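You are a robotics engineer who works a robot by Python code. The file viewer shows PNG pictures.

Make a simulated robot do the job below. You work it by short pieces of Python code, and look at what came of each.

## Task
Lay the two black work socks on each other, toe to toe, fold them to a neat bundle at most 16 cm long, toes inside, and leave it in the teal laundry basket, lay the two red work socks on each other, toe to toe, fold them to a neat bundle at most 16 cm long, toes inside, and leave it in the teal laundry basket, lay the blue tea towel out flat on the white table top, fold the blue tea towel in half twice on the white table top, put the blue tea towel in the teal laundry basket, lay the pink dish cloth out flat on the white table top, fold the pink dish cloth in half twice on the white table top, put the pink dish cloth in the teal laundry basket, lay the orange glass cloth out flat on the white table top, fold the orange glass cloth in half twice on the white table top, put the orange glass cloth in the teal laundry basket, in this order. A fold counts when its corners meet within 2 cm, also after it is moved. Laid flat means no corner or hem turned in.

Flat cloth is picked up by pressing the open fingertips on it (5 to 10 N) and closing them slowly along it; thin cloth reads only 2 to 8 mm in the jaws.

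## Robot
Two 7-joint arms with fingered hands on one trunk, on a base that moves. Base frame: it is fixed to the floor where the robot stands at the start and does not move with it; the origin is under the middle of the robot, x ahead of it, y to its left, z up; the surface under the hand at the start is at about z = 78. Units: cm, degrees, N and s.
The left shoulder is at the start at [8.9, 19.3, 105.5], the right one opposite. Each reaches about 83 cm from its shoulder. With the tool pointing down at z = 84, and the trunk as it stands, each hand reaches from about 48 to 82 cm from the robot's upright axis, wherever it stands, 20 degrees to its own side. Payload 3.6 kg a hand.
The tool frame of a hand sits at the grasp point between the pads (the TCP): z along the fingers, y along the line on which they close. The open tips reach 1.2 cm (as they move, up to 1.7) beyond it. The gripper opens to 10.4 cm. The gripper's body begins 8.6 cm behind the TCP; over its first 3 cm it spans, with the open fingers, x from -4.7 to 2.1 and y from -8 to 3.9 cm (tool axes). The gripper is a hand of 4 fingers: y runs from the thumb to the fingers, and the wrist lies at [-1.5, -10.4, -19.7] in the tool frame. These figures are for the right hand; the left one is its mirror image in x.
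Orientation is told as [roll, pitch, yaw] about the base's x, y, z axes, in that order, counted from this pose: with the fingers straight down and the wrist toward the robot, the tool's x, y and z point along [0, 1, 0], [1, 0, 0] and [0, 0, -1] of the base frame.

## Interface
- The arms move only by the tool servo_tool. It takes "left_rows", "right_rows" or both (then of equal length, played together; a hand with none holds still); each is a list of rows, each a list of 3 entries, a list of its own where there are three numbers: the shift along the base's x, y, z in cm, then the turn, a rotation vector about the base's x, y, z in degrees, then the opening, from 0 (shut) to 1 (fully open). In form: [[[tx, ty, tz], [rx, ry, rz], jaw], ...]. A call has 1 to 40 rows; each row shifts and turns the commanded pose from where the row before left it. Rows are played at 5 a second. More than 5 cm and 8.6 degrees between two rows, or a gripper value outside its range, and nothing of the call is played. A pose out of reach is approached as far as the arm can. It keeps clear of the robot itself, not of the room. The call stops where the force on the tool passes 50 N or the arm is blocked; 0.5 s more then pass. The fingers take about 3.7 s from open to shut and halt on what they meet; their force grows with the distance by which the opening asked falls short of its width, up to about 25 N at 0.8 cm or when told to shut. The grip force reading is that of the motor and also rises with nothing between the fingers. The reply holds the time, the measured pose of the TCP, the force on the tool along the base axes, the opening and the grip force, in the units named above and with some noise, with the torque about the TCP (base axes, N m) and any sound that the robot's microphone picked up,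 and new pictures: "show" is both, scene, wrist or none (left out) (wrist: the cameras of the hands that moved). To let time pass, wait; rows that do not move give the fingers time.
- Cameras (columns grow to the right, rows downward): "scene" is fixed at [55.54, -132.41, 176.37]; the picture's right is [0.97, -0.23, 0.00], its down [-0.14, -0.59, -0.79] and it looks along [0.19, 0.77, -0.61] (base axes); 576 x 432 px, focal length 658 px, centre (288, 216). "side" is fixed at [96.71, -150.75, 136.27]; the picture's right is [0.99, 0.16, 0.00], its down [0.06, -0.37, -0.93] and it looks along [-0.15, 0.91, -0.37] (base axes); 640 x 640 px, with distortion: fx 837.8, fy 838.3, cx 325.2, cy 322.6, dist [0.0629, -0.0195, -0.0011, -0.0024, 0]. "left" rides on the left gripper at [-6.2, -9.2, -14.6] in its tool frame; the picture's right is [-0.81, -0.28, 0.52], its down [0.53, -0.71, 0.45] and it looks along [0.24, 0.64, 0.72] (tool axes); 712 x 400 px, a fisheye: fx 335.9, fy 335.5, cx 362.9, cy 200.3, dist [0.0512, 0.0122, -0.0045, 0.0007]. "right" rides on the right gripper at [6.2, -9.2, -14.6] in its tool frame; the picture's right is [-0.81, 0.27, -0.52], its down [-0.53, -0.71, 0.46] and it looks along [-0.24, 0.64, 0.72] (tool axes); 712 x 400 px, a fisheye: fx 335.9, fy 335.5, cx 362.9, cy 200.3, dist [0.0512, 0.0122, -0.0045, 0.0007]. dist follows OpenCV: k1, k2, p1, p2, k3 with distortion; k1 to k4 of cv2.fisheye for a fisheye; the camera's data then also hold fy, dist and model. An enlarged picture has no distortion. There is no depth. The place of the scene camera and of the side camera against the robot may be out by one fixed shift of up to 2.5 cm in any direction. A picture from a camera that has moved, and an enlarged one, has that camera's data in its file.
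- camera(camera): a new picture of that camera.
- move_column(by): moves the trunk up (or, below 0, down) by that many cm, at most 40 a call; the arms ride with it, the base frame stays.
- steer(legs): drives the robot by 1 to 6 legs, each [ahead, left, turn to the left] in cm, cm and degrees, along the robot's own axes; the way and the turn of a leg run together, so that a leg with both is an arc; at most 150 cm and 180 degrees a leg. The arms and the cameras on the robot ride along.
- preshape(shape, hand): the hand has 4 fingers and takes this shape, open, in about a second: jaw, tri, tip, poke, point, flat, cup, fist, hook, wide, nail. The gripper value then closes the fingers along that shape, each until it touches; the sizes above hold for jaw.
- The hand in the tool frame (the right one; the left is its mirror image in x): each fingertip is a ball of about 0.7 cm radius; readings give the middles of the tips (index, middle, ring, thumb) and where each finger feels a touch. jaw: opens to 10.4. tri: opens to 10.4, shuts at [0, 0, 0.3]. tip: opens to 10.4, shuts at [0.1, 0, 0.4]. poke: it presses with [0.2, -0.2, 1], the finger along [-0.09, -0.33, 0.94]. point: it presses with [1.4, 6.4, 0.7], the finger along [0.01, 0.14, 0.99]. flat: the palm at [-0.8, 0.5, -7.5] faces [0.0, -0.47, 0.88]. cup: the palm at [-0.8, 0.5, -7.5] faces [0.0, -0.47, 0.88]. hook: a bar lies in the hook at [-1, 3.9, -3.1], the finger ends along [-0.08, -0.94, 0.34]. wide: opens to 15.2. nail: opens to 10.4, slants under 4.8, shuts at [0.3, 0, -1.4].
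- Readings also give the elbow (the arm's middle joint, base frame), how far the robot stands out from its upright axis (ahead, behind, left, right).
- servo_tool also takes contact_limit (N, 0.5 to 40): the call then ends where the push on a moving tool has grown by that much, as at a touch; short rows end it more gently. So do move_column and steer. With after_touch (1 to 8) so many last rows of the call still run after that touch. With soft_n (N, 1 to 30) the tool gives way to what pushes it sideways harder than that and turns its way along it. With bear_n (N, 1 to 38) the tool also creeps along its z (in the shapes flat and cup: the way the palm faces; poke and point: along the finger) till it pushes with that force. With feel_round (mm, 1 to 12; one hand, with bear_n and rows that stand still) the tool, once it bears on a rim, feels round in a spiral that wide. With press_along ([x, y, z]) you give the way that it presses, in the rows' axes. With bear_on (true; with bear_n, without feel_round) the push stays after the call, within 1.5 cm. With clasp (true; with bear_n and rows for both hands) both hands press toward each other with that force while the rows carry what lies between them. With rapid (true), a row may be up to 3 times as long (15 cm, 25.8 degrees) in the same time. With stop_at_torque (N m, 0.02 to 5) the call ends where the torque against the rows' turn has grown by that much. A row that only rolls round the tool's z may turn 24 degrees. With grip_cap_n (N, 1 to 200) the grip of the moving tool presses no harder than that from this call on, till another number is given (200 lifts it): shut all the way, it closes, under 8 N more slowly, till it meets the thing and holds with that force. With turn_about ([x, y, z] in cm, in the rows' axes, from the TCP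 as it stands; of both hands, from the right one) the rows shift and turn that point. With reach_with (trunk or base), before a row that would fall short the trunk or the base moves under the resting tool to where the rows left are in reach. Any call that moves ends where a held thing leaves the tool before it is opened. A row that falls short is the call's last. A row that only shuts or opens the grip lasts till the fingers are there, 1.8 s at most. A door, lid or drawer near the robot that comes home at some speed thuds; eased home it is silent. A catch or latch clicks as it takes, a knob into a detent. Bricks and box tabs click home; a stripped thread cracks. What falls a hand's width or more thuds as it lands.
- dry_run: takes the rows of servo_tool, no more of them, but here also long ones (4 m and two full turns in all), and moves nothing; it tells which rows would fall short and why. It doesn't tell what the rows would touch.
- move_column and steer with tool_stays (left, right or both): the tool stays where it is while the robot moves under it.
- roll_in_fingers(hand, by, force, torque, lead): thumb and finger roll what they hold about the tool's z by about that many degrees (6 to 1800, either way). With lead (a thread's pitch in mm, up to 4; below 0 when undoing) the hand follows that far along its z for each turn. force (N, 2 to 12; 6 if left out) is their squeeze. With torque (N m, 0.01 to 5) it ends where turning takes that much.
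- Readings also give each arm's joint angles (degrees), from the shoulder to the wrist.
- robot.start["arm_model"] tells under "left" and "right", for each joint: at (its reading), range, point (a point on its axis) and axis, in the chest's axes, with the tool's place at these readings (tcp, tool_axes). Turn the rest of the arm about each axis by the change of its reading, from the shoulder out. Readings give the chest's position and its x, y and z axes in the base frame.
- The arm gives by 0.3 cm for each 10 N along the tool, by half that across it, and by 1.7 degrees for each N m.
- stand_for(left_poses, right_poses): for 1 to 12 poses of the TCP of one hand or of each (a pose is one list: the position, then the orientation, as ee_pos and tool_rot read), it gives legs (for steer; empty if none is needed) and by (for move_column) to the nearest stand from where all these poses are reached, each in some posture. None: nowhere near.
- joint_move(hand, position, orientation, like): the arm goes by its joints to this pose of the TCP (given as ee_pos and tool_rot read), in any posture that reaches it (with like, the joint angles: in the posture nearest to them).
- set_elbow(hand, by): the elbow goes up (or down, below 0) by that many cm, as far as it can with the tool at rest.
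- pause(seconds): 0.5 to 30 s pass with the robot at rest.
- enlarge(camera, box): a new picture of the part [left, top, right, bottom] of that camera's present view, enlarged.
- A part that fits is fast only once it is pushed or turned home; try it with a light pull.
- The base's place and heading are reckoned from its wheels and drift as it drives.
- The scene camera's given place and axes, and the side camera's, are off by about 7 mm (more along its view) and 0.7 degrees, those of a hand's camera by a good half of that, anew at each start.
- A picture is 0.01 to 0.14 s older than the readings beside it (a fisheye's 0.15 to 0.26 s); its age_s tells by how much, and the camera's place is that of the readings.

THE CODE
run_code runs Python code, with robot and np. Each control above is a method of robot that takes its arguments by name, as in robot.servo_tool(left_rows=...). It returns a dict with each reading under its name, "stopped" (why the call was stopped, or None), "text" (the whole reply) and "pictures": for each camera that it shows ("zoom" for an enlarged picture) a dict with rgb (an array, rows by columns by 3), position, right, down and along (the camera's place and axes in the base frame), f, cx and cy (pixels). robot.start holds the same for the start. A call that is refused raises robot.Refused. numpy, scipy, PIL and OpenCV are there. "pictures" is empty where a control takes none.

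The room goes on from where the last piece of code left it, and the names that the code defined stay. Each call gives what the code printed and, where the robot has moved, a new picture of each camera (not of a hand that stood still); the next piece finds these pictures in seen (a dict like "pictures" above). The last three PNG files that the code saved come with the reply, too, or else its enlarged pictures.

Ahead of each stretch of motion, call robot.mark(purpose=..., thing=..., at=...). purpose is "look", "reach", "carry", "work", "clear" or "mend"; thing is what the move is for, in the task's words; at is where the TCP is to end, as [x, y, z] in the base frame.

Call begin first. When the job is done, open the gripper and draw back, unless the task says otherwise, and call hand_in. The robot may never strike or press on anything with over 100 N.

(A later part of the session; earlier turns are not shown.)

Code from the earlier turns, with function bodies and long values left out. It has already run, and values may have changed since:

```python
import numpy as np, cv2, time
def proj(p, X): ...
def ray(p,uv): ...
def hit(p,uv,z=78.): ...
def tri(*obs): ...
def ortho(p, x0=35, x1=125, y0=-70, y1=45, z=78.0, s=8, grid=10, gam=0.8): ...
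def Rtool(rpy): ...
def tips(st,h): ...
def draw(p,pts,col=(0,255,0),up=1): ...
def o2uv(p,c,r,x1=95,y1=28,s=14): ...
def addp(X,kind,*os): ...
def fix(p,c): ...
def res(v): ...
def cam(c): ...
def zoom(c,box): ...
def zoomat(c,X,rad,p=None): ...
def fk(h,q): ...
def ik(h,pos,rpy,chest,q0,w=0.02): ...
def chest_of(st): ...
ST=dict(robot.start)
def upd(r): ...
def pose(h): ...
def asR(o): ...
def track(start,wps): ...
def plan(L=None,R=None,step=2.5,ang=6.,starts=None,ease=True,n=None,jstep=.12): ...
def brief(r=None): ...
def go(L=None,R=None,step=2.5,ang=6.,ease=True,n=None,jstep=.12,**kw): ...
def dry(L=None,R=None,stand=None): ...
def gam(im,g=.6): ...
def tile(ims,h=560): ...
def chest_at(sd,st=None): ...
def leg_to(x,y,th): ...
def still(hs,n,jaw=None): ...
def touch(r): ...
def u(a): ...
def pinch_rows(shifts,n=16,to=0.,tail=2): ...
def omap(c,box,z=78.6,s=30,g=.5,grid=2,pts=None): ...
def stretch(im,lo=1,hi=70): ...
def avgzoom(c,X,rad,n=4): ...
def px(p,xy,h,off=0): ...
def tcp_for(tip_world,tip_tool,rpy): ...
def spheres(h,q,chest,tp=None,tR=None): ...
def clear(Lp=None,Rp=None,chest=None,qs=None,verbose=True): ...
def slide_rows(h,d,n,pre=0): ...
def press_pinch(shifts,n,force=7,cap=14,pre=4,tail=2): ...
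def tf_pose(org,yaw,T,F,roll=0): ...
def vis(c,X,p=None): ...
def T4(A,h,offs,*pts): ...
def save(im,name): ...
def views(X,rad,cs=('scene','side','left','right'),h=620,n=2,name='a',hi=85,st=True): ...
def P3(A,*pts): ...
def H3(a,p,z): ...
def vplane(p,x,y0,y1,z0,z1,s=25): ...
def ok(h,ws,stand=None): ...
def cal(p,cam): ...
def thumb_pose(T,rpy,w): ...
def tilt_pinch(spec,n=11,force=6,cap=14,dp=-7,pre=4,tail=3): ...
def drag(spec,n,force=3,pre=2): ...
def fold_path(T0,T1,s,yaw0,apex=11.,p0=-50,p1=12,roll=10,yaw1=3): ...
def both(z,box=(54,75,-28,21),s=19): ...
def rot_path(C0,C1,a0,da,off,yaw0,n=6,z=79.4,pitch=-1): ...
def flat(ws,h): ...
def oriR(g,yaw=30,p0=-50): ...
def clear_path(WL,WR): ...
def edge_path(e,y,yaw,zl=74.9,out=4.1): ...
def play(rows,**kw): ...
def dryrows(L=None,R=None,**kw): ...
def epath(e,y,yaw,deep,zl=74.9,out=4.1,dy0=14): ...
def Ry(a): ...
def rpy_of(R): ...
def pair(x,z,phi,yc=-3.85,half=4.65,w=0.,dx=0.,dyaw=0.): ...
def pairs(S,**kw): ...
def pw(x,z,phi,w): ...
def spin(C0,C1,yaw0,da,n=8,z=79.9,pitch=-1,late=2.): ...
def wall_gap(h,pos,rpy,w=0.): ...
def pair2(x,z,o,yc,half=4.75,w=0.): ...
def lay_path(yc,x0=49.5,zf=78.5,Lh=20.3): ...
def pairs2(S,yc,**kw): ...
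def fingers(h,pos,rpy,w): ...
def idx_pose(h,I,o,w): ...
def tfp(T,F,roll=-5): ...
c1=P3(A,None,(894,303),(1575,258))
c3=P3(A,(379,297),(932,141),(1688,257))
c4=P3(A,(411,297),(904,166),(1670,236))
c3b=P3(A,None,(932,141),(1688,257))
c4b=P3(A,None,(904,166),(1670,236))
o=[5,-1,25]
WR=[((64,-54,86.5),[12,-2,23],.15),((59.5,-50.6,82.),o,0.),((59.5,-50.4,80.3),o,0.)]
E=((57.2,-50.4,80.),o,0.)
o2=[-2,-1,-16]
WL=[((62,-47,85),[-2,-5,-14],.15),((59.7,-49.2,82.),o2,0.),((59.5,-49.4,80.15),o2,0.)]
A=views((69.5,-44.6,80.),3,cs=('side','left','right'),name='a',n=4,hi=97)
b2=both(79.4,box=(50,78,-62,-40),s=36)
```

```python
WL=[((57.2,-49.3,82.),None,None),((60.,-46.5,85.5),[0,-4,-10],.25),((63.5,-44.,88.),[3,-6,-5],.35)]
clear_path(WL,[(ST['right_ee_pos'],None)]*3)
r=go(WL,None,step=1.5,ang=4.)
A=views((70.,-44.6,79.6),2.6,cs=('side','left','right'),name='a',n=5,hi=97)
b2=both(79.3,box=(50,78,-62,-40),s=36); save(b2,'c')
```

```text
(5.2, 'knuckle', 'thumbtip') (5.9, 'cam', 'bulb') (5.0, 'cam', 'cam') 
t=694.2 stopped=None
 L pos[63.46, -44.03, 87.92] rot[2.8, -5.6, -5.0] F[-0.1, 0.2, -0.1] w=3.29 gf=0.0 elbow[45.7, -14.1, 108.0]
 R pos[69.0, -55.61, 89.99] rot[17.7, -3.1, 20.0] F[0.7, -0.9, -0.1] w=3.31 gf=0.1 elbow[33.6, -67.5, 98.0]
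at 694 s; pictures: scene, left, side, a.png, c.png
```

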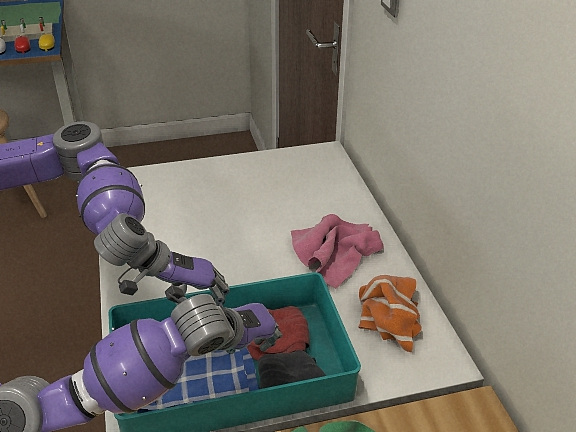

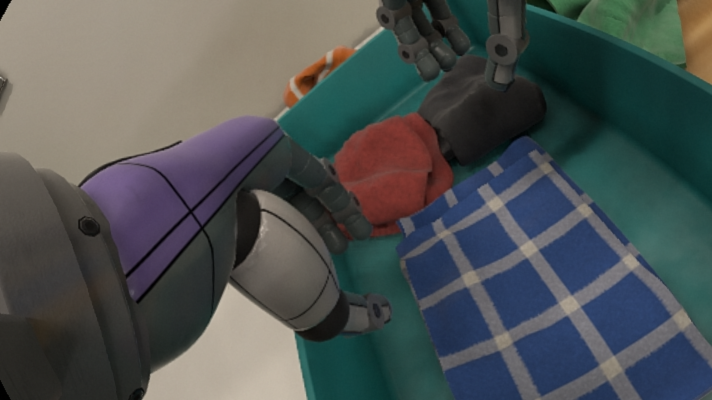

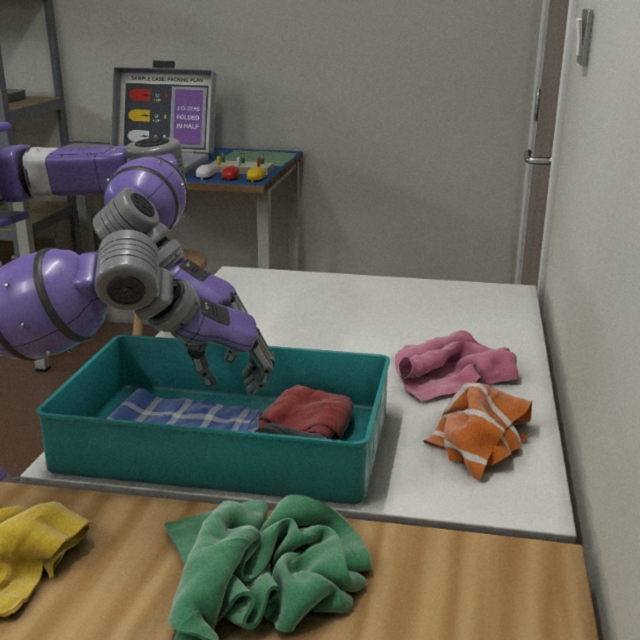

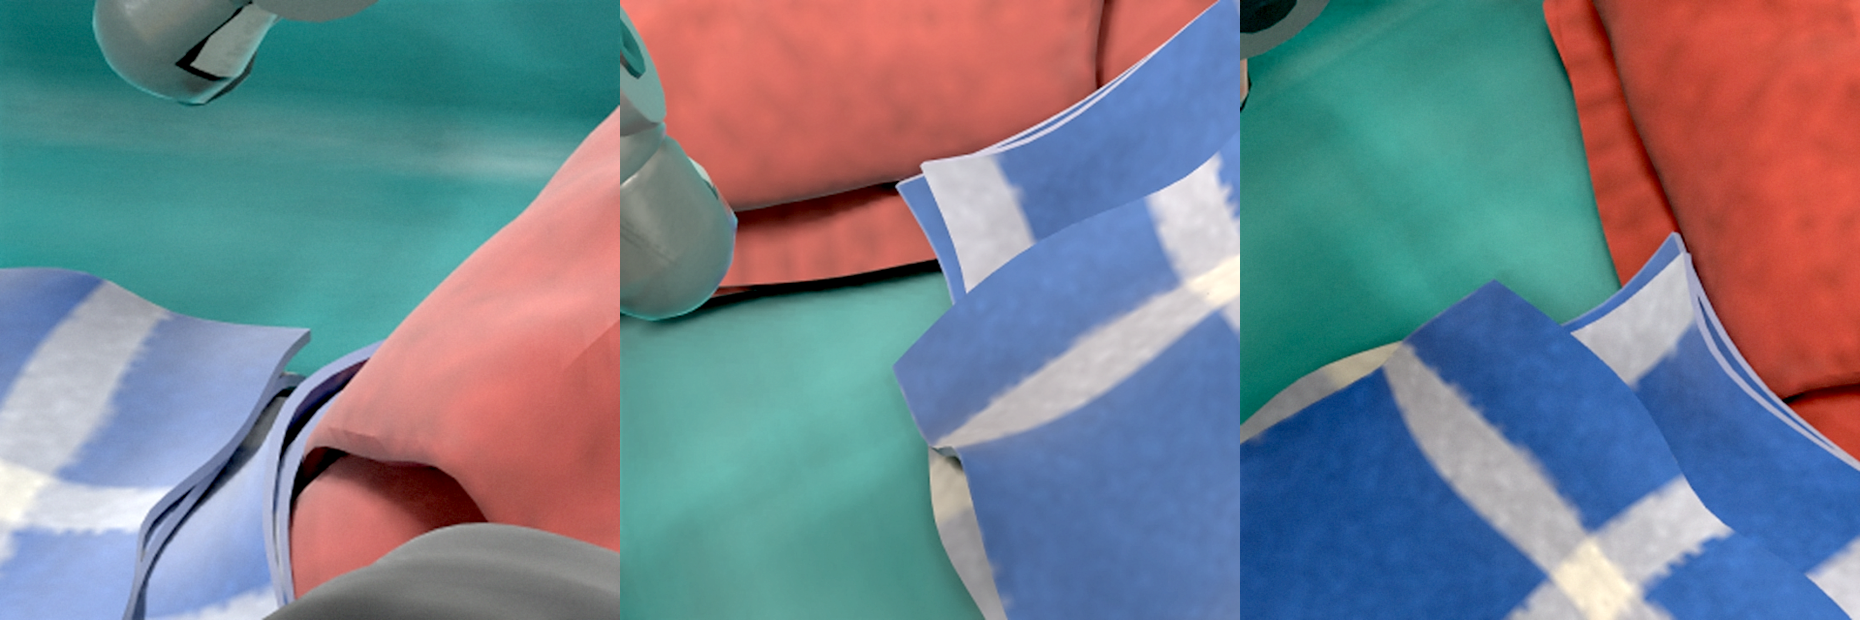

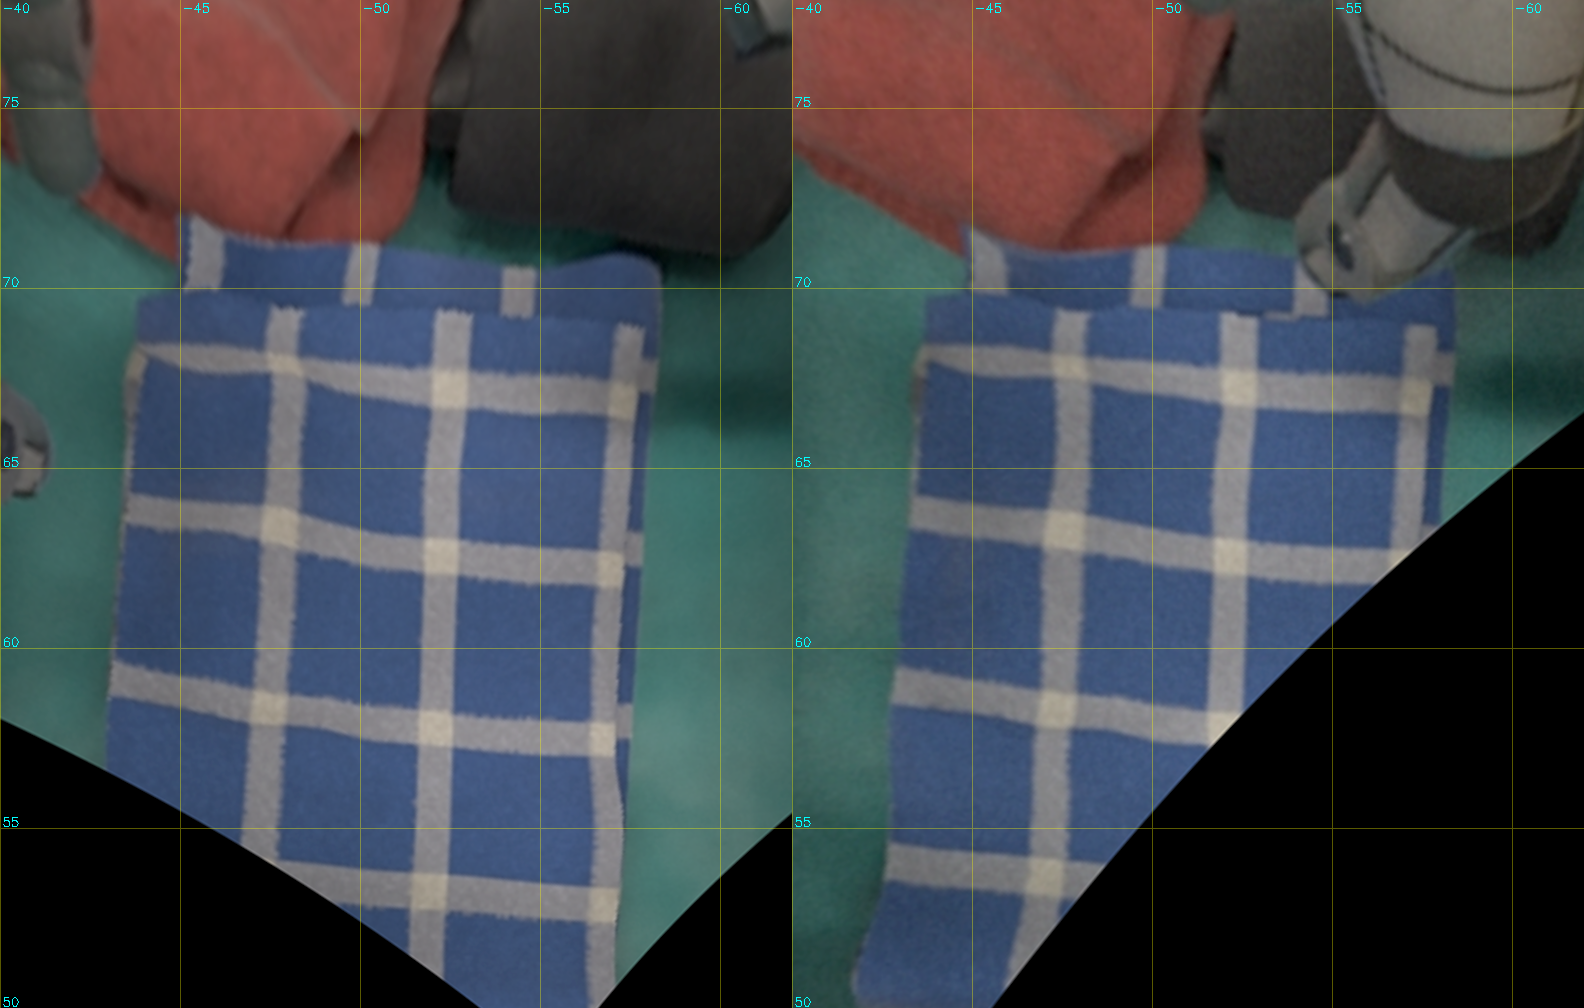

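```python
c1=P3(A,(309,331),(893,367),(1496,280)); c1b=P3(A,None,(893,367),(1496,280))
c3=P3(A,None,(921,165),(1689,254)); c4=P3(A,None,(897,184),(1675,233))
print(c1,c1b,c3,c4); print([round(float(np.linalg.norm(c1b[0]-c[0])),2) for c in (c3,c4)])
for y in (-44,-44.4,-44.8):
    zs=np.arange(78,81,.02); q=min((H3(A[0],(288,378),z) for z in zs),key=lambda p:abs(p[1]-y)); print('c2?',q)
print('l2 edge',P3(A,None,(940,522),(1318,375)),'l1 valley',P3(A,None,(932,444),(1402,342)),'l1 crest',P3(A,None,(958,455),(1383,372)))
print('hem',P3(A,None,(1147,198),(1686,476)),P3(A,None,(1216,152),(1732,531)),'lower hem',P3(A,None,(1000,156),(1700,318)))
```

```text
(array([ 69.85, -43.73,  78.99]), [0.13, 0.07, 0.12]) (array([ 69.73, -43.8 ,  79.29]), [0.05, 0.05]) (array([ 71.23, -45.55,  80.21]), [0.04, 0.04]) (array([ 71.41, -45.11,  80.01]), [0.05, 0.05])
[2.48, 2.25]
c2? [ 69.61 -43.99  78.48]
c2? [ 69.72 -44.4   78.7 ]
c2? [ 69.82 -44.8   78.92]
l2 edge (array([ 67.37, -43.55,  79.49]), [0.03, 0.03]) l1 valley (array([ 68.29, -43.88,  79.54]), [0.05, 0.05]) l1 crest (array([ 67.81, -44.16,  79.72]), [0.04, 0.04])
hem (array([ 69.36, -47.53,  79.48]), [0.05, 0.05]) (array([ 69.16, -48.5 ,  79.66]), [0.04, 0.04]) lower hem (array([ 70.62, -46.39,  80.23]), [0.1, 0.1])
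at 694 s; pictures: none, as the robot has not moved
```

```python
org=(66.8,-47.7); yw=83
def tfp(T,F,roll=0): return tf_pose(org,yw,T,F,roll=roll)
print(ST["right joints allow a turn about the tool's z of"])
P0=tfp((0,80.35),(5.15,79.35)); print(P0,fingers('right',P0[0],P0[1],3.9).tolist(),wall_gap('right',P0[0],P0[1],3.9))
WR=[((68.5,-51.5,89.),[10,3,48],.36),(P0[0]+[0,-.8,6.],[2,8,76],P0[2]),(P0[0]+[0,0,2.],P0[1],P0[2])]
WL=[((64.,-39.,92.),[0,-4,-9],None),((65.5,-34.,93.),[-3,-2,-14],None),((66.,-32.5,93.),[-4,0,-16],None)]
clear_path(WL+[WL[-1]],WR+[P0]); print([wall_gap('right',p[0],p[1],3.9) for p in WR],[wall_gap('left',p[0],p[1],3.3) for p in WL])
print(dryrows(WL+[WL[-1]],WR+[P0],step=2.))
```

```text
[90.0, -30.0]
(array([ 67.12130465, -45.08318364,  80.1945601 ]), [0, np.float64(10.114938334763382), 83], 0.3728410615355498) [[66.8, -42.5, 79.3], [68.5, -42.7, 79.3], [70.2, -42.7, 79.7], [66.8, -47.8, 80.4], [70.8, -40.8, 82.8]] (0.8, 'indexknuckle', 'y1')
(5.3, 'fingers', 'fingers') (4.0, 'fingers', 'knuckle') (5.7, 'fingers', 'knuckle') (6.8, 'fingers', 'knuckle') 
[(8.6, 'thumbip', 'y0'), (2.8, 'ringpip', 'y1'), (0.9, 'ringpip', 'y1')] [(3.6, 'thumbtip', 'y1'), (6.3, 'thumbtip', 'y1'), (7.5, 'thumbtip', 'y1')]
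N=15 right hand would fall short: row 11, 13 (row 11: the arm is stretched; short by 1.1 cm and 6.0 degrees; the last pose is in reach with the trunk moved by -5.0 cm; with reach_with the robot looks for a place from which the rows are in reach)
at 694 s; pictures: scene, side
```

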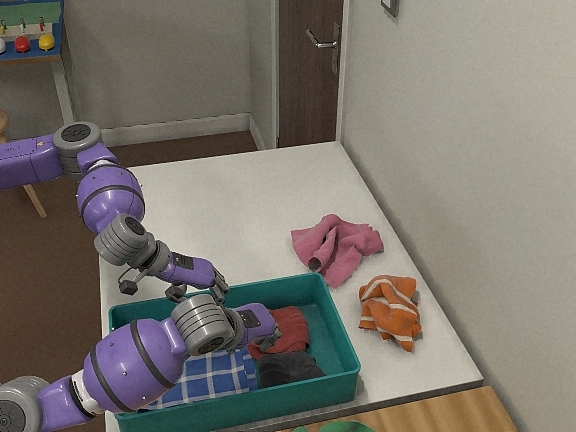

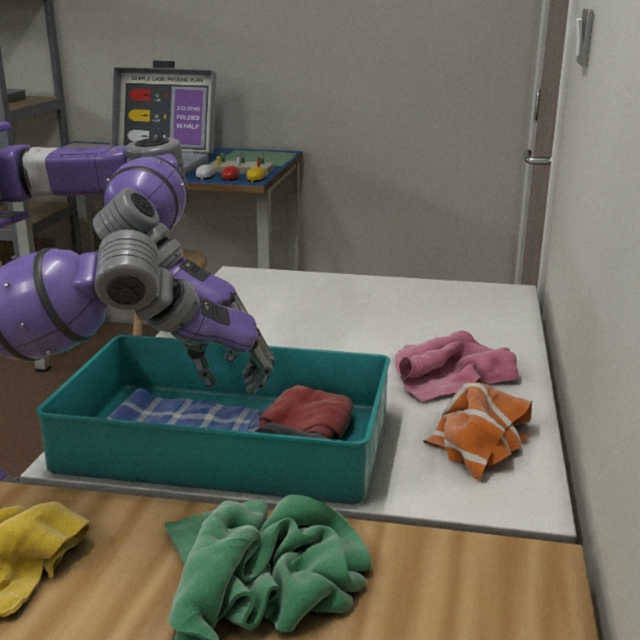

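```python
P1=tfp((3.5,83),(4.9,83)); P1=(P1[0]+[3.5,-1.5,0],P1[1],0.)
for st in ((7,-31,-6),(9,-30,-3),(11,-30,-3)):
    print(st,ok('right',[(ST['right_ee_pos'],ST['right_tool_rot'])]+WR+[P0,P1],stand=st)[1][:150],'|',ok('left',[(ST['left_ee_pos'],ST['left_tool_rot'])]+WL,stand=st)[1][:150])
print(ST['stands out'],ST['robot x, y, heading'])
```

```text
(7, -31, -6) every row is in reach
right fingertips at the last pose, as now bent (base frame): [[63.7, -50.0, 83.1], [65.4, -50.4, 83.1], [67.0, -50.7, 83.5], [63 | every row is in reach
left fingertips at the last pose, as now bent (base frame): [[62.3, -41.0, 92.6], [62.9, -39.4, 92.5], [63.5, -37.9, 92.8], [57.
(9, -30, -3) every row is in reach
right fingertips at the last pose, as now bent (base frame): [[60.6, -53.9, 83.1], [62.2, -54.3, 83.1], [63.8, -54.8, 83.5], [59 | every row is in reach
left fingertips at the last pose, as now bent (base frame): [[59.7, -44.9, 92.6], [60.4, -43.3, 92.5], [61.0, -41.9, 92.8], [55.
(11, -30, -3) every row is in reach
right fingertips at the last pose, as now bent (base frame): [[58.6, -53.6, 83.1], [60.2, -54.1, 83.1], [61.9, -54.5, 83.5], [57 | every row is in reach
left fingertips at the last pose, as now bent (base frame): [[57.7, -44.6, 92.6], [58.4, -43.0, 92.5], [59.0, -41.6, 92.8], [53.
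[78.0, 29.0, 33.0, 35.0] [1.65, -32.28, -11.6]
at 694 s; pictures: scene, side
```

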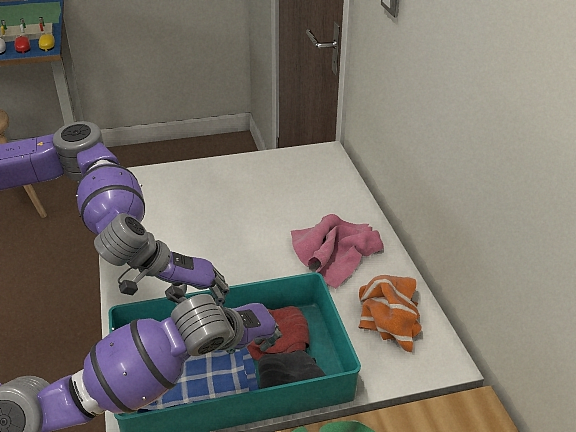

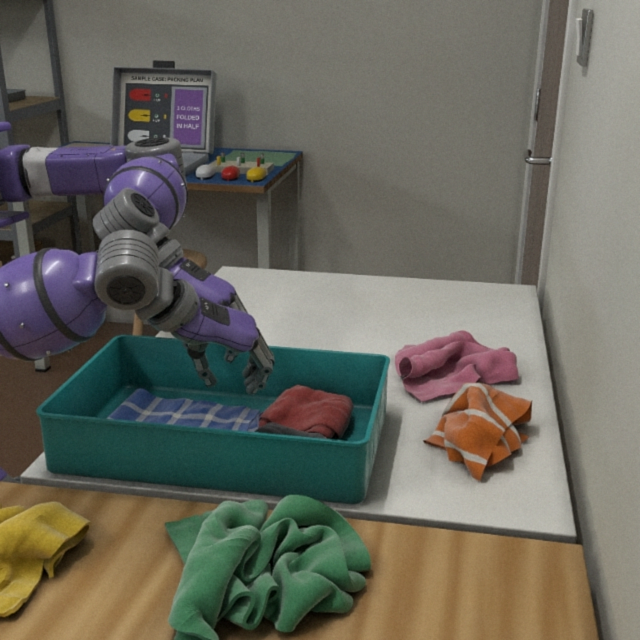

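```python
robot.mark(purpose='mend',thing='blue tea towel',at=[67.1,-45.1,80.2])
r=upd(robot.steer(legs=[leg_to(9,-30,-3)],tool_stays='both')); brief(); print(ST['robot x, y, heading'])
A=views((70.,-44.6,79.6),2.6,cs=('side','left','right'),name='a',n=4,hi=97)
```

```text
t=696.6 stopped=None
 L pos[63.29, -43.98, 87.87] rot[3.0, -5.9, -4.7] F[-0.1, 0.3, -0.2] w=3.31 gf=0.1 elbow[50.1, -13.6, 108.4]
 R pos[68.88, -55.56, 90.02] rot[17.7, -3.1, 19.9] F[0.4, -0.4, -0.3] w=3.31 gf=0.1 elbow[36.0, -71.9, 93.7]
[8.9, -30.53, -2.8]
at 697 s; pictures: scene, side, a.png
```

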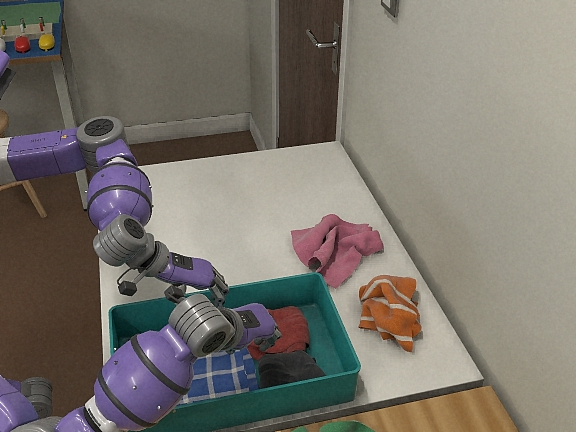

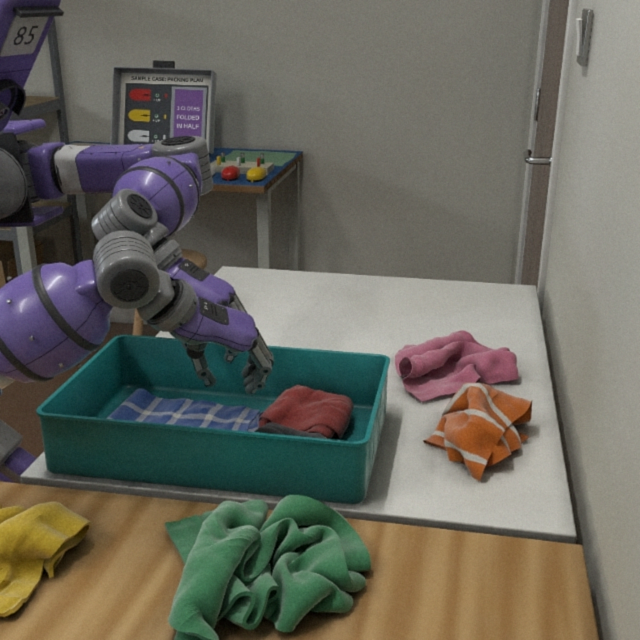

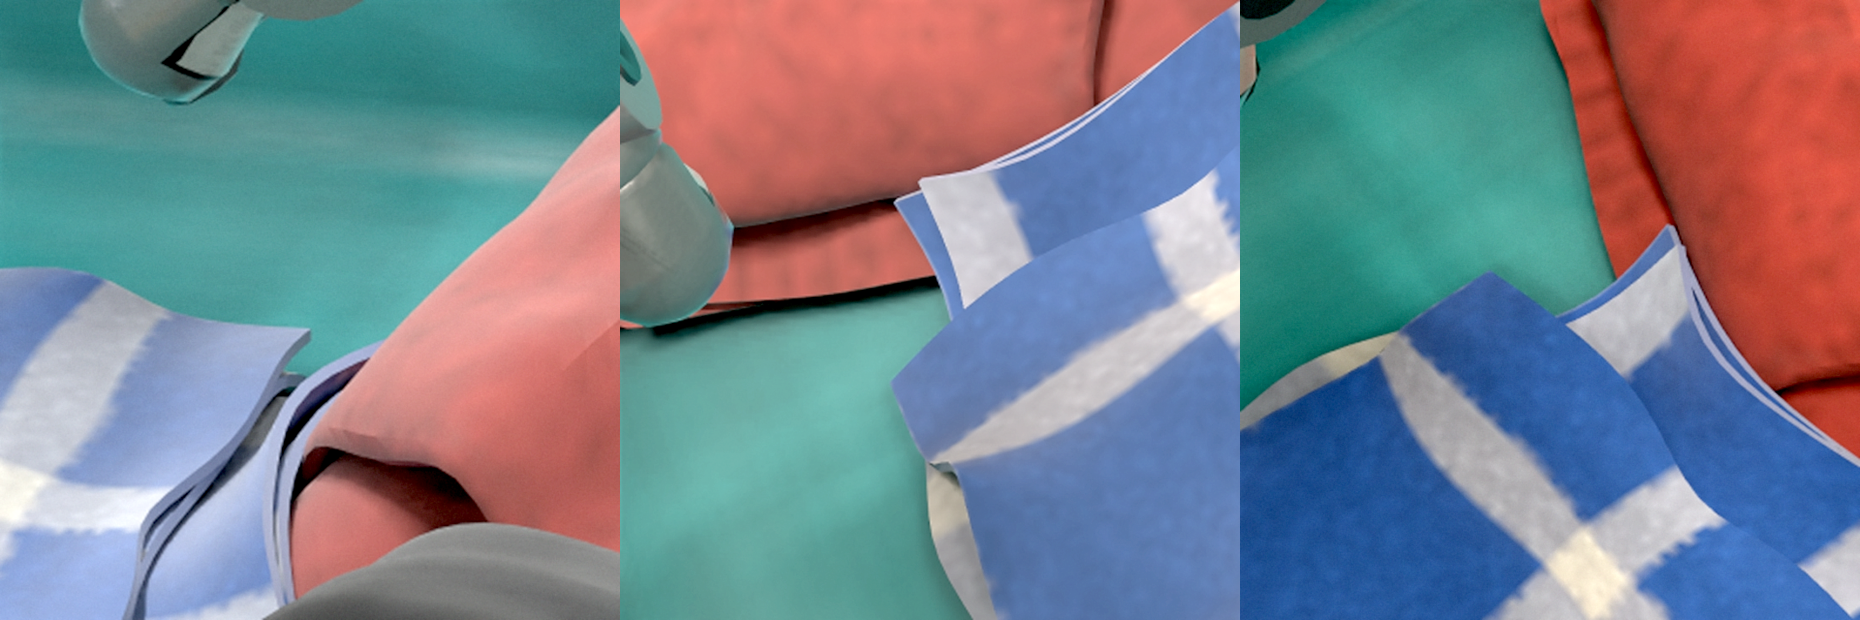

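```python
print(P3(A,None,(891,383),(1490,272)))
clear_path(WL,WR); print(dryrows(WL,WR,step=2.))
r=go(WL[:2],WR[:2],step=2.,ang=7.)
print(ST['right_joint angles'])
```

```text
(array([ 69.87, -43.54,  78.96]), [0.11, 0.11])
(5.9, 'fingers', 'fingers') (2.5, 'fingers', 'knuckle') (5.1, 'fingers', 'knuckle') 
N=14 every row is in reach
t=699.3 stopped=None
 L pos[65.48, -34.01, 93.01] rot[-3.2, -2.2, -13.9] F[0.0, 0.1, -0.1] w=3.31 gf=0.1 elbow[48.2, -0.9, 109.3]
 R pos[67.17, -45.83, 86.19] rot[2.1, 7.8, 76.0] F[0.1, -0.1, 0.5] w=3.8 gf=0.0 elbow[43.1, -64.2, 95.4]
[99.9, 27.6, -41.0, 76.9, 79.0, -97.0, -40.1]
at 699 s; pictures: scene, right, left, side
```

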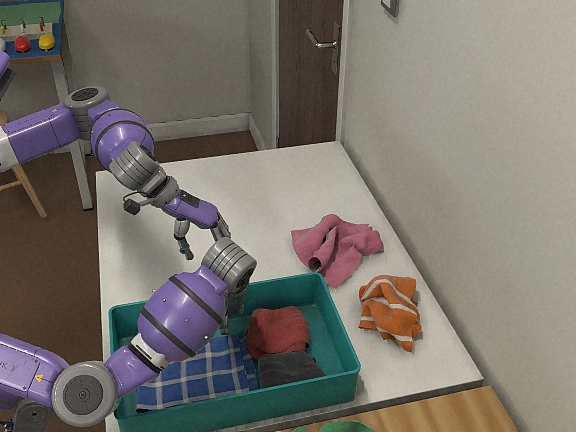

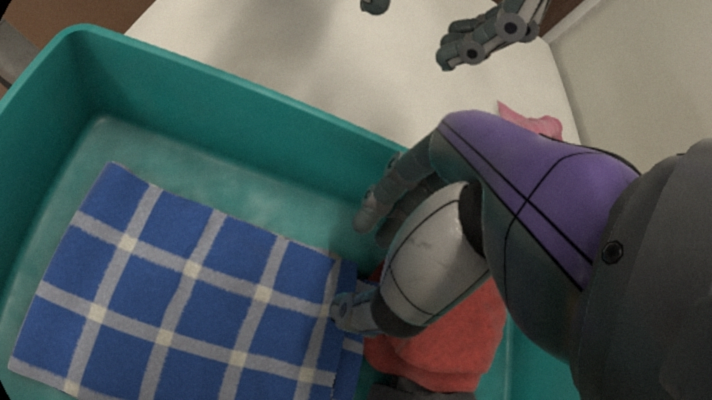

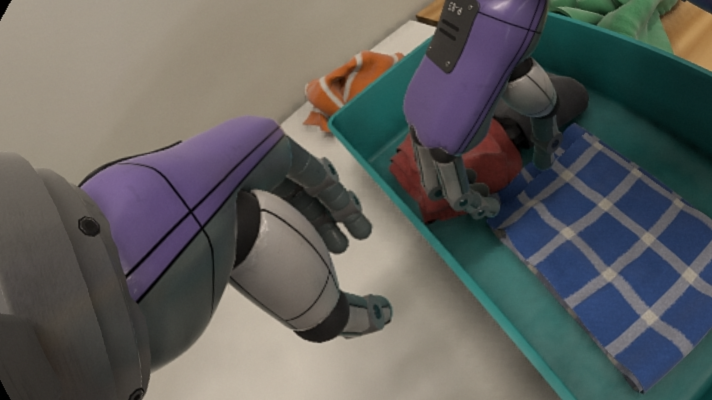

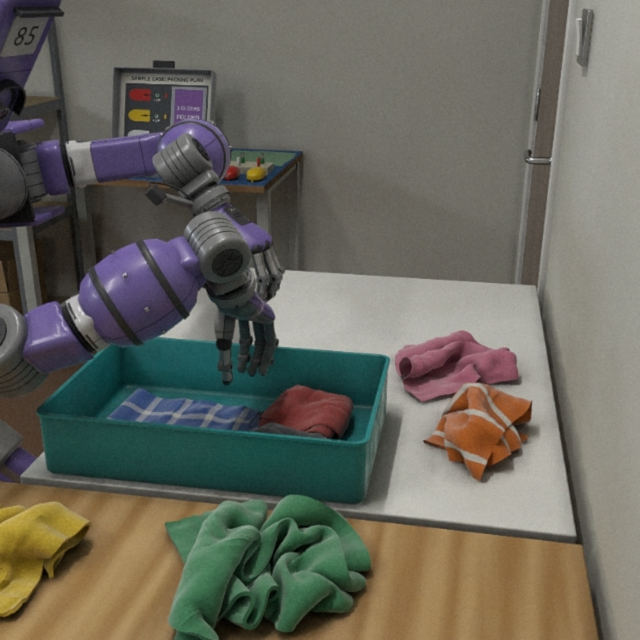

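```python
r=upd(robot.set_elbow(hand='right',by=7)); brief(); print(r['text'][:200]); print(ST['right_joint angles'])
A=views((67.5,-44,79.3),4,cs=('left','right'),name='a',n=4,hi=97,h=850)
```

```text
t=700.4 stopped=None
 L pos[65.51, -34.0, 92.99] rot[-3.2, -2.2, -13.9] F[-0.2, 0.1, -0.2] w=3.31 gf=0.1 elbow[48.2, -0.9, 109.3]
 R pos[67.14, -45.84, 86.18] rot[2.0, 8.1, 76.1] F[0.2, 0.1, 0.5] w=3.8 gf=0.1 elbow[42.6, -67.8, 102.5]
time_s: 700.4
left_ee_pos: [65.51, -34.0, 92.99]
left_tool_rot: [-3.2, -2.2, -13.9]
left_ft_force: [-0.2, 0.1, -0.2]
left_ft_torque: [0.0, -0.04, 0.0]
left_grip_width: 3.31
left_finger_force: 0.1
left
[116.5, 36.7, -72.8, 76.9, 100.5, -79.1, -40.0]
at 700 s; pictures: scene, side, a.png
```

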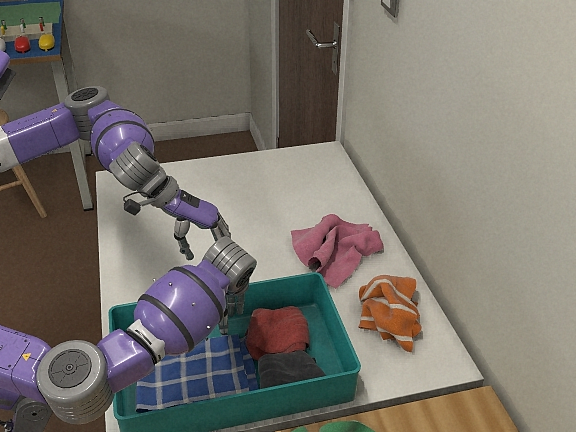

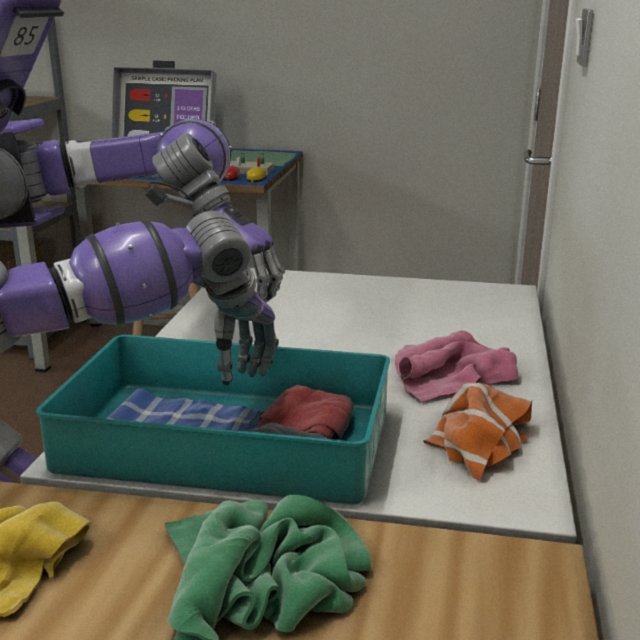

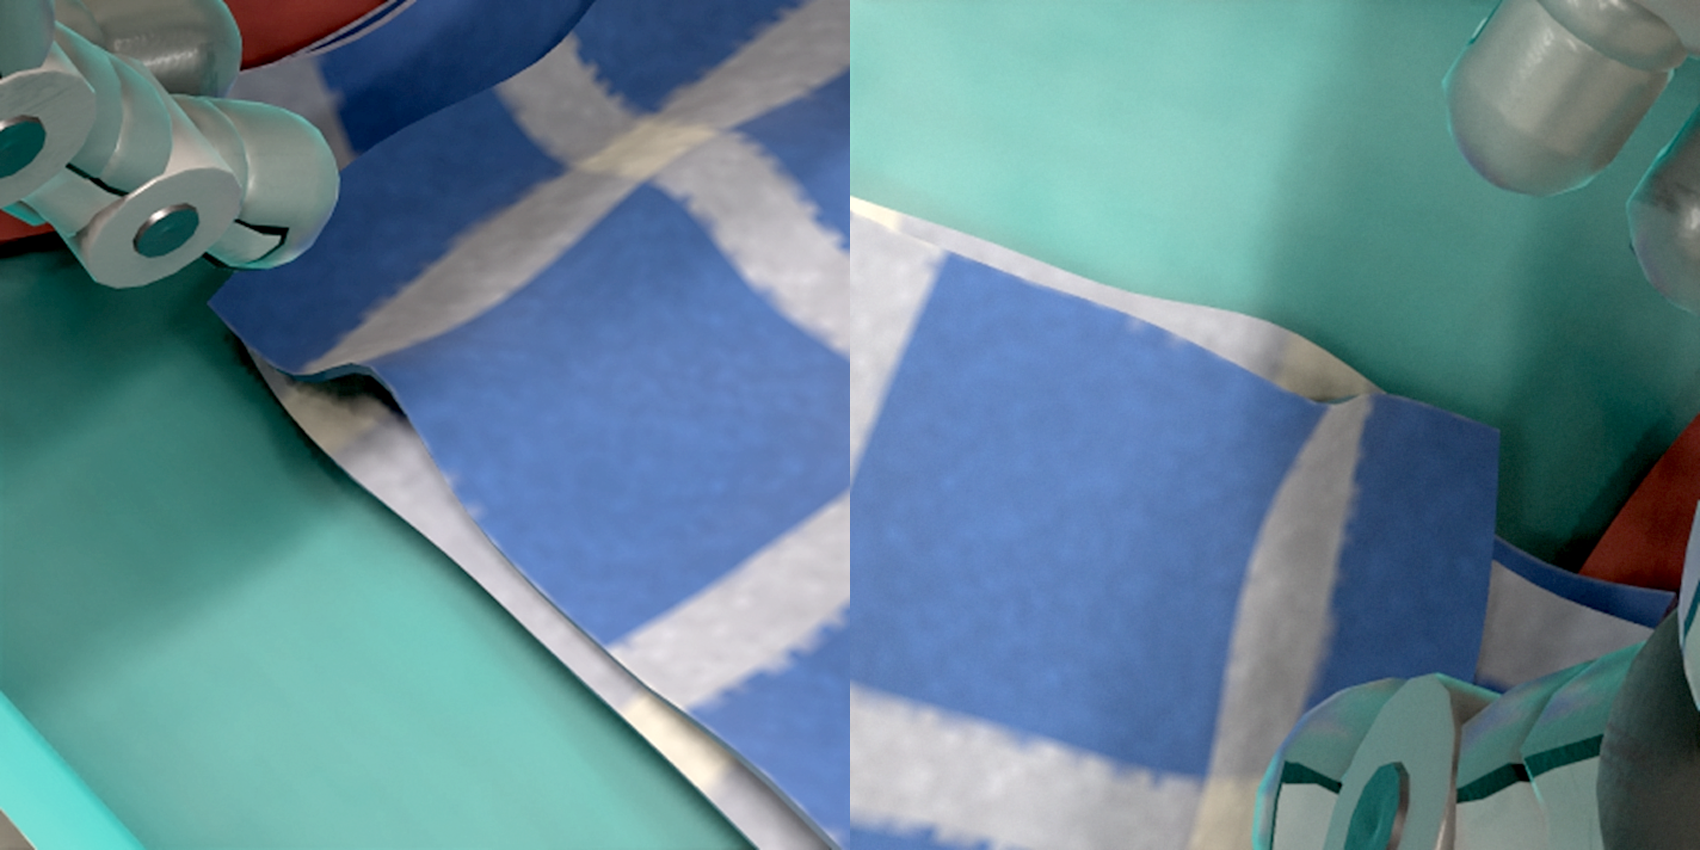

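```python
print('c1',P3(A,(208,302),(1499,432)),'l2 at stripe',P3(A,(335,455),(1290,331)),P3(A,(285,400),(1372,386)),'l2 rear',P3(A,(622,710),(900,210)),'l1',P3(A,(300,375),(1372,396)),P3(A,(607,648),(948,252)))
print(dryrows(None,[WR[2],P0],step=1.5))
```

```text
c1 (array([ 69.85, -43.67,  78.64]), [0.07, 0.07]) l2 at stripe (array([ 67.55, -43.28,  78.67]), [0.06, 0.06]) (array([ 68.57, -43.46,  78.29]), [0.04, 0.04]) l2 rear (array([ 63.72, -43.19,  78.71]), [0.1, 0.1]) l1 (array([ 68.46, -43.69,  78.7 ]), [0.06, 0.06]) (array([ 64.19, -43.51,  78.9 ]), [0.09, 0.09])
N=6 every row is in reach
at 700 s; pictures: scene, side
```

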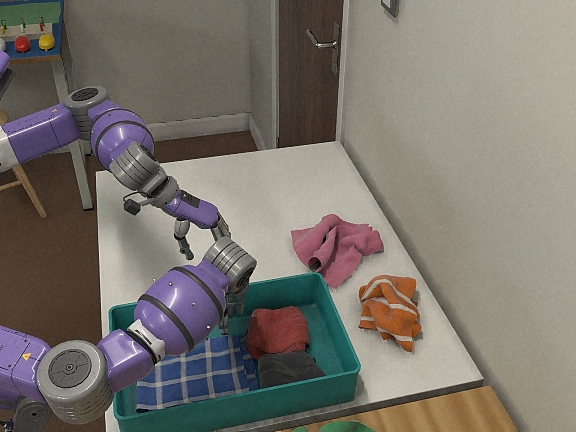

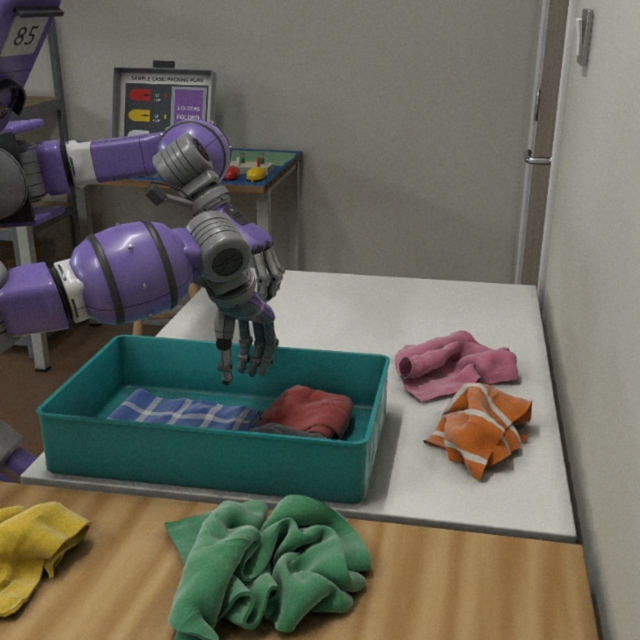

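```python
org=(66.9,-46.9); yw=83
Pa=tfp((0,81.6),(4.15,81.0)); Pb=tfp((0,79.75),(4.15,79.15))
print(Pb,fingers('right',Pb[0],Pb[1],2.8).tolist(),wall_gap('right',Pb[0],Pb[1],2.8))
r=go(None,[Pa],step=1.2,ang=4.,contact_limit=4)
if not r['stopped']:
    r=go(None,[Pb],step=.5,contact_limit=4)
    r=play(still(['right'],4),bear_n=3,press_along=[0,0,-1]); brief(); print(tips(ST,'right').round(2)); touch(r)
A=views((67.5,-44.5,79.3),4.5,cs=('side','left','right'),name='a',n=3,hi=97)
```

```text
(array([ 67.15817583, -44.79732658,  79.79729076]), [0, np.float64(7.133591223066017), 83], 0.2720716913441627) [[66.8, -42.7, 79.1], [68.5, -42.9, 79.1], [70.2, -43.0, 79.5], [66.9, -47.0, 79.8], [70.8, -41.0, 82.7]] (0.9, 'indexknuckle', 'y1')
t=702.7 stopped=None
 L pos[65.52, -34.0, 93.01] rot[-3.2, -2.2, -13.9] F[-0.1, 0.2, -0.2] w=3.31 gf=0.0 elbow[48.2, -0.9, 109.3]
 R pos[67.14, -44.82, 81.64] rot[-0.2, 7.2, 82.8] F[0.1, 0.1, 0.8] w=2.99 gf=0.1 elbow[42.6, -67.2, 100.0]
t=704.4 stopped=None
 L pos[65.51, -33.99, 93.02] rot[-3.2, -2.2, -13.8] F[-0.1, 0.2, -0.2] w=3.31 gf=0.1 elbow[48.2, -0.9, 109.3]
 R pos[67.12, -44.81, 79.88] rot[0.3, 7.1, 82.8] F[0.0, -0.4, 2.6] w=2.99 gf=0.1 elbow[42.6, -67.11, 99.5]
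t=705.5 stopped=None
 L pos[65.5, -33.99, 93.01] rot[-3.2, -2.2, -13.9] F[-0.3, 0.2, -0.2] w=3.31 gf=0.0 elbow[48.2, -0.9, 109.3]
 R pos[67.12, -44.79, 79.92] rot[0.3, 7.0, 82.8] F[0.0, -0.5, 3.2] w=2.84 gf=0.1 elbow[42.6, -67.11, 99.5]
[[ 66.77 -42.76  79.3 ]
 [ 68.49 -42.91  79.29]
 [ 70.19 -43.    79.63]
 [ 66.94 -47.13  79.87]]
   left_fingertips: [[-0.61, 2.46, 0.34], [1.17, 2.47, 0.44], [2.66, 2.38, -0.02], [-0.01, -2.62, 0.27]]
   right_fingertips: [[0.6, 2.03, 0.38], [-1.13, 2.1, 0.37], [-2.82, 2.18, 0.01], [-0.12, -2.32, 0.33]]
   right_touch: [[1.02, 2.14, 1.24], -, -, -]
at 706 s; pictures: scene, right, side, a.png
```

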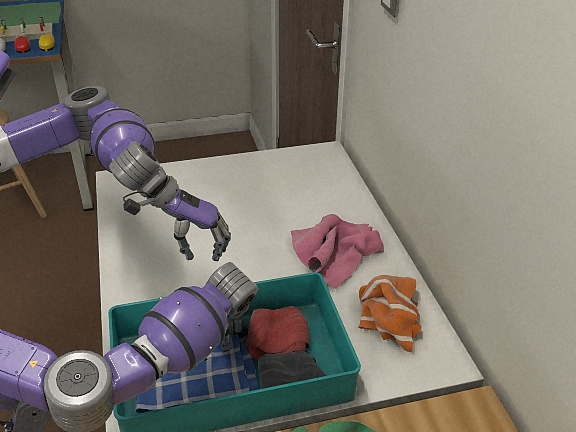

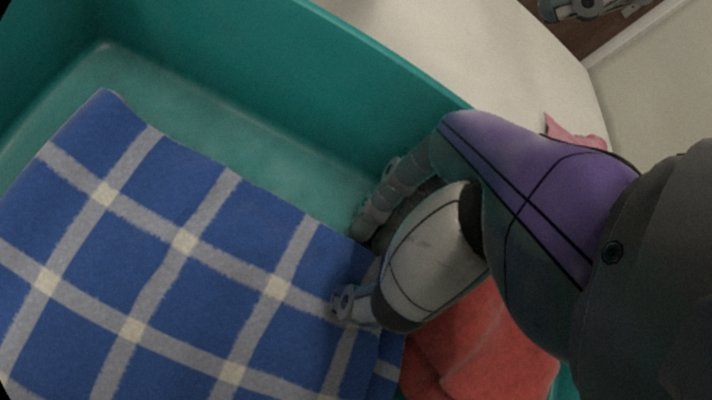

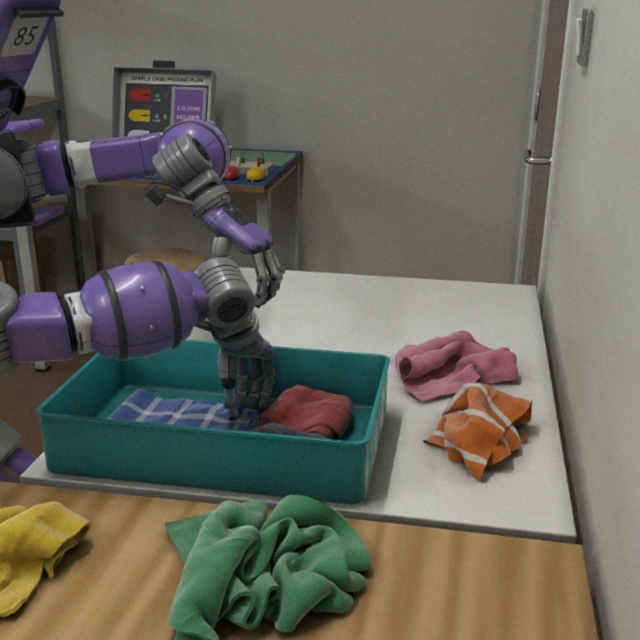

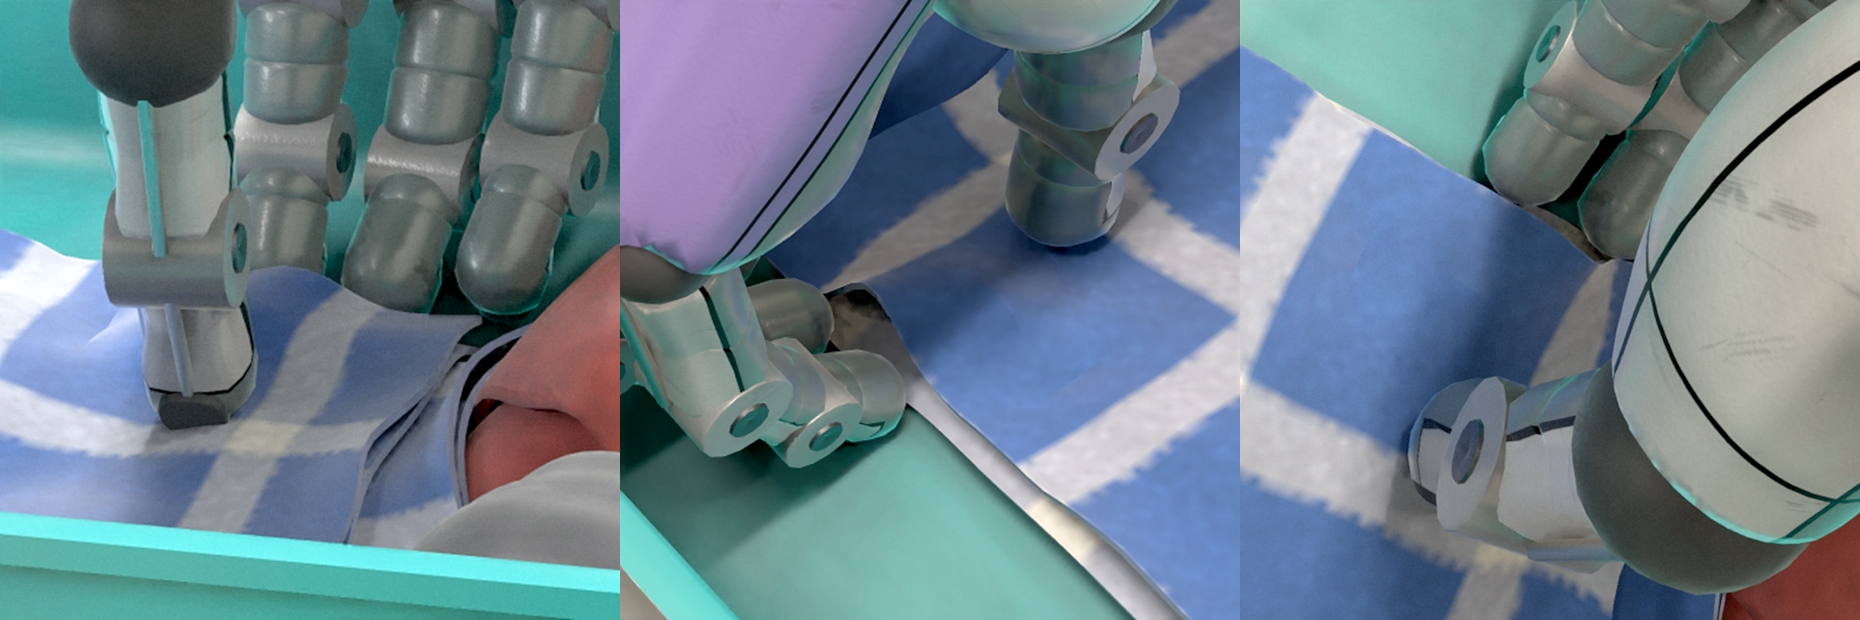

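```python
d=-u(83)*1.35
r=play(pinch_rows({'right':d},n=9,tail=2),bear_n=3,press_along=[0,0,-1],grip_cap_n=10); brief(); print(tips(ST,'right').round(2)); touch(r)
A=views((67.5,-45.5,79.6),4.5,cs=('side','left','right'),name='a',n=3,hi=97)
```

```text
t=708.0 stopped=None
 L pos[65.5, -33.98, 93.01] rot[-3.2, -2.2, -13.8] F[-0.2, 0.3, -0.2] w=3.31 gf=0.0 elbow[48.2, -0.9, 109.3]
 R pos[66.93, -46.1, 79.77] rot[0.3, 7.0, 82.8] F[0.6, 1.0, 3.4] w=1.04 gf=10.0 elbow[42.0, -67.8, 99.4]
[[ 66.41 -45.28  79.4 ]
 [ 68.12 -45.25  79.33]
 [ 69.82 -45.85  79.67]
 [ 66.77 -46.64  79.8 ]]
   left_fingertips: [[-0.61, 2.46, 0.34], [1.17, 2.47, 0.44], [2.66, 2.38, -0.02], [-0.01, -2.62, 0.27]]
   right_fingertips: [[0.62, 0.79, 0.28], [-1.08, 1.04, 0.31], [-2.84, 0.62, 0.01], [0.09, -0.55, 0.04]]
at 708 s; pictures: scene, right, side, a.png
```

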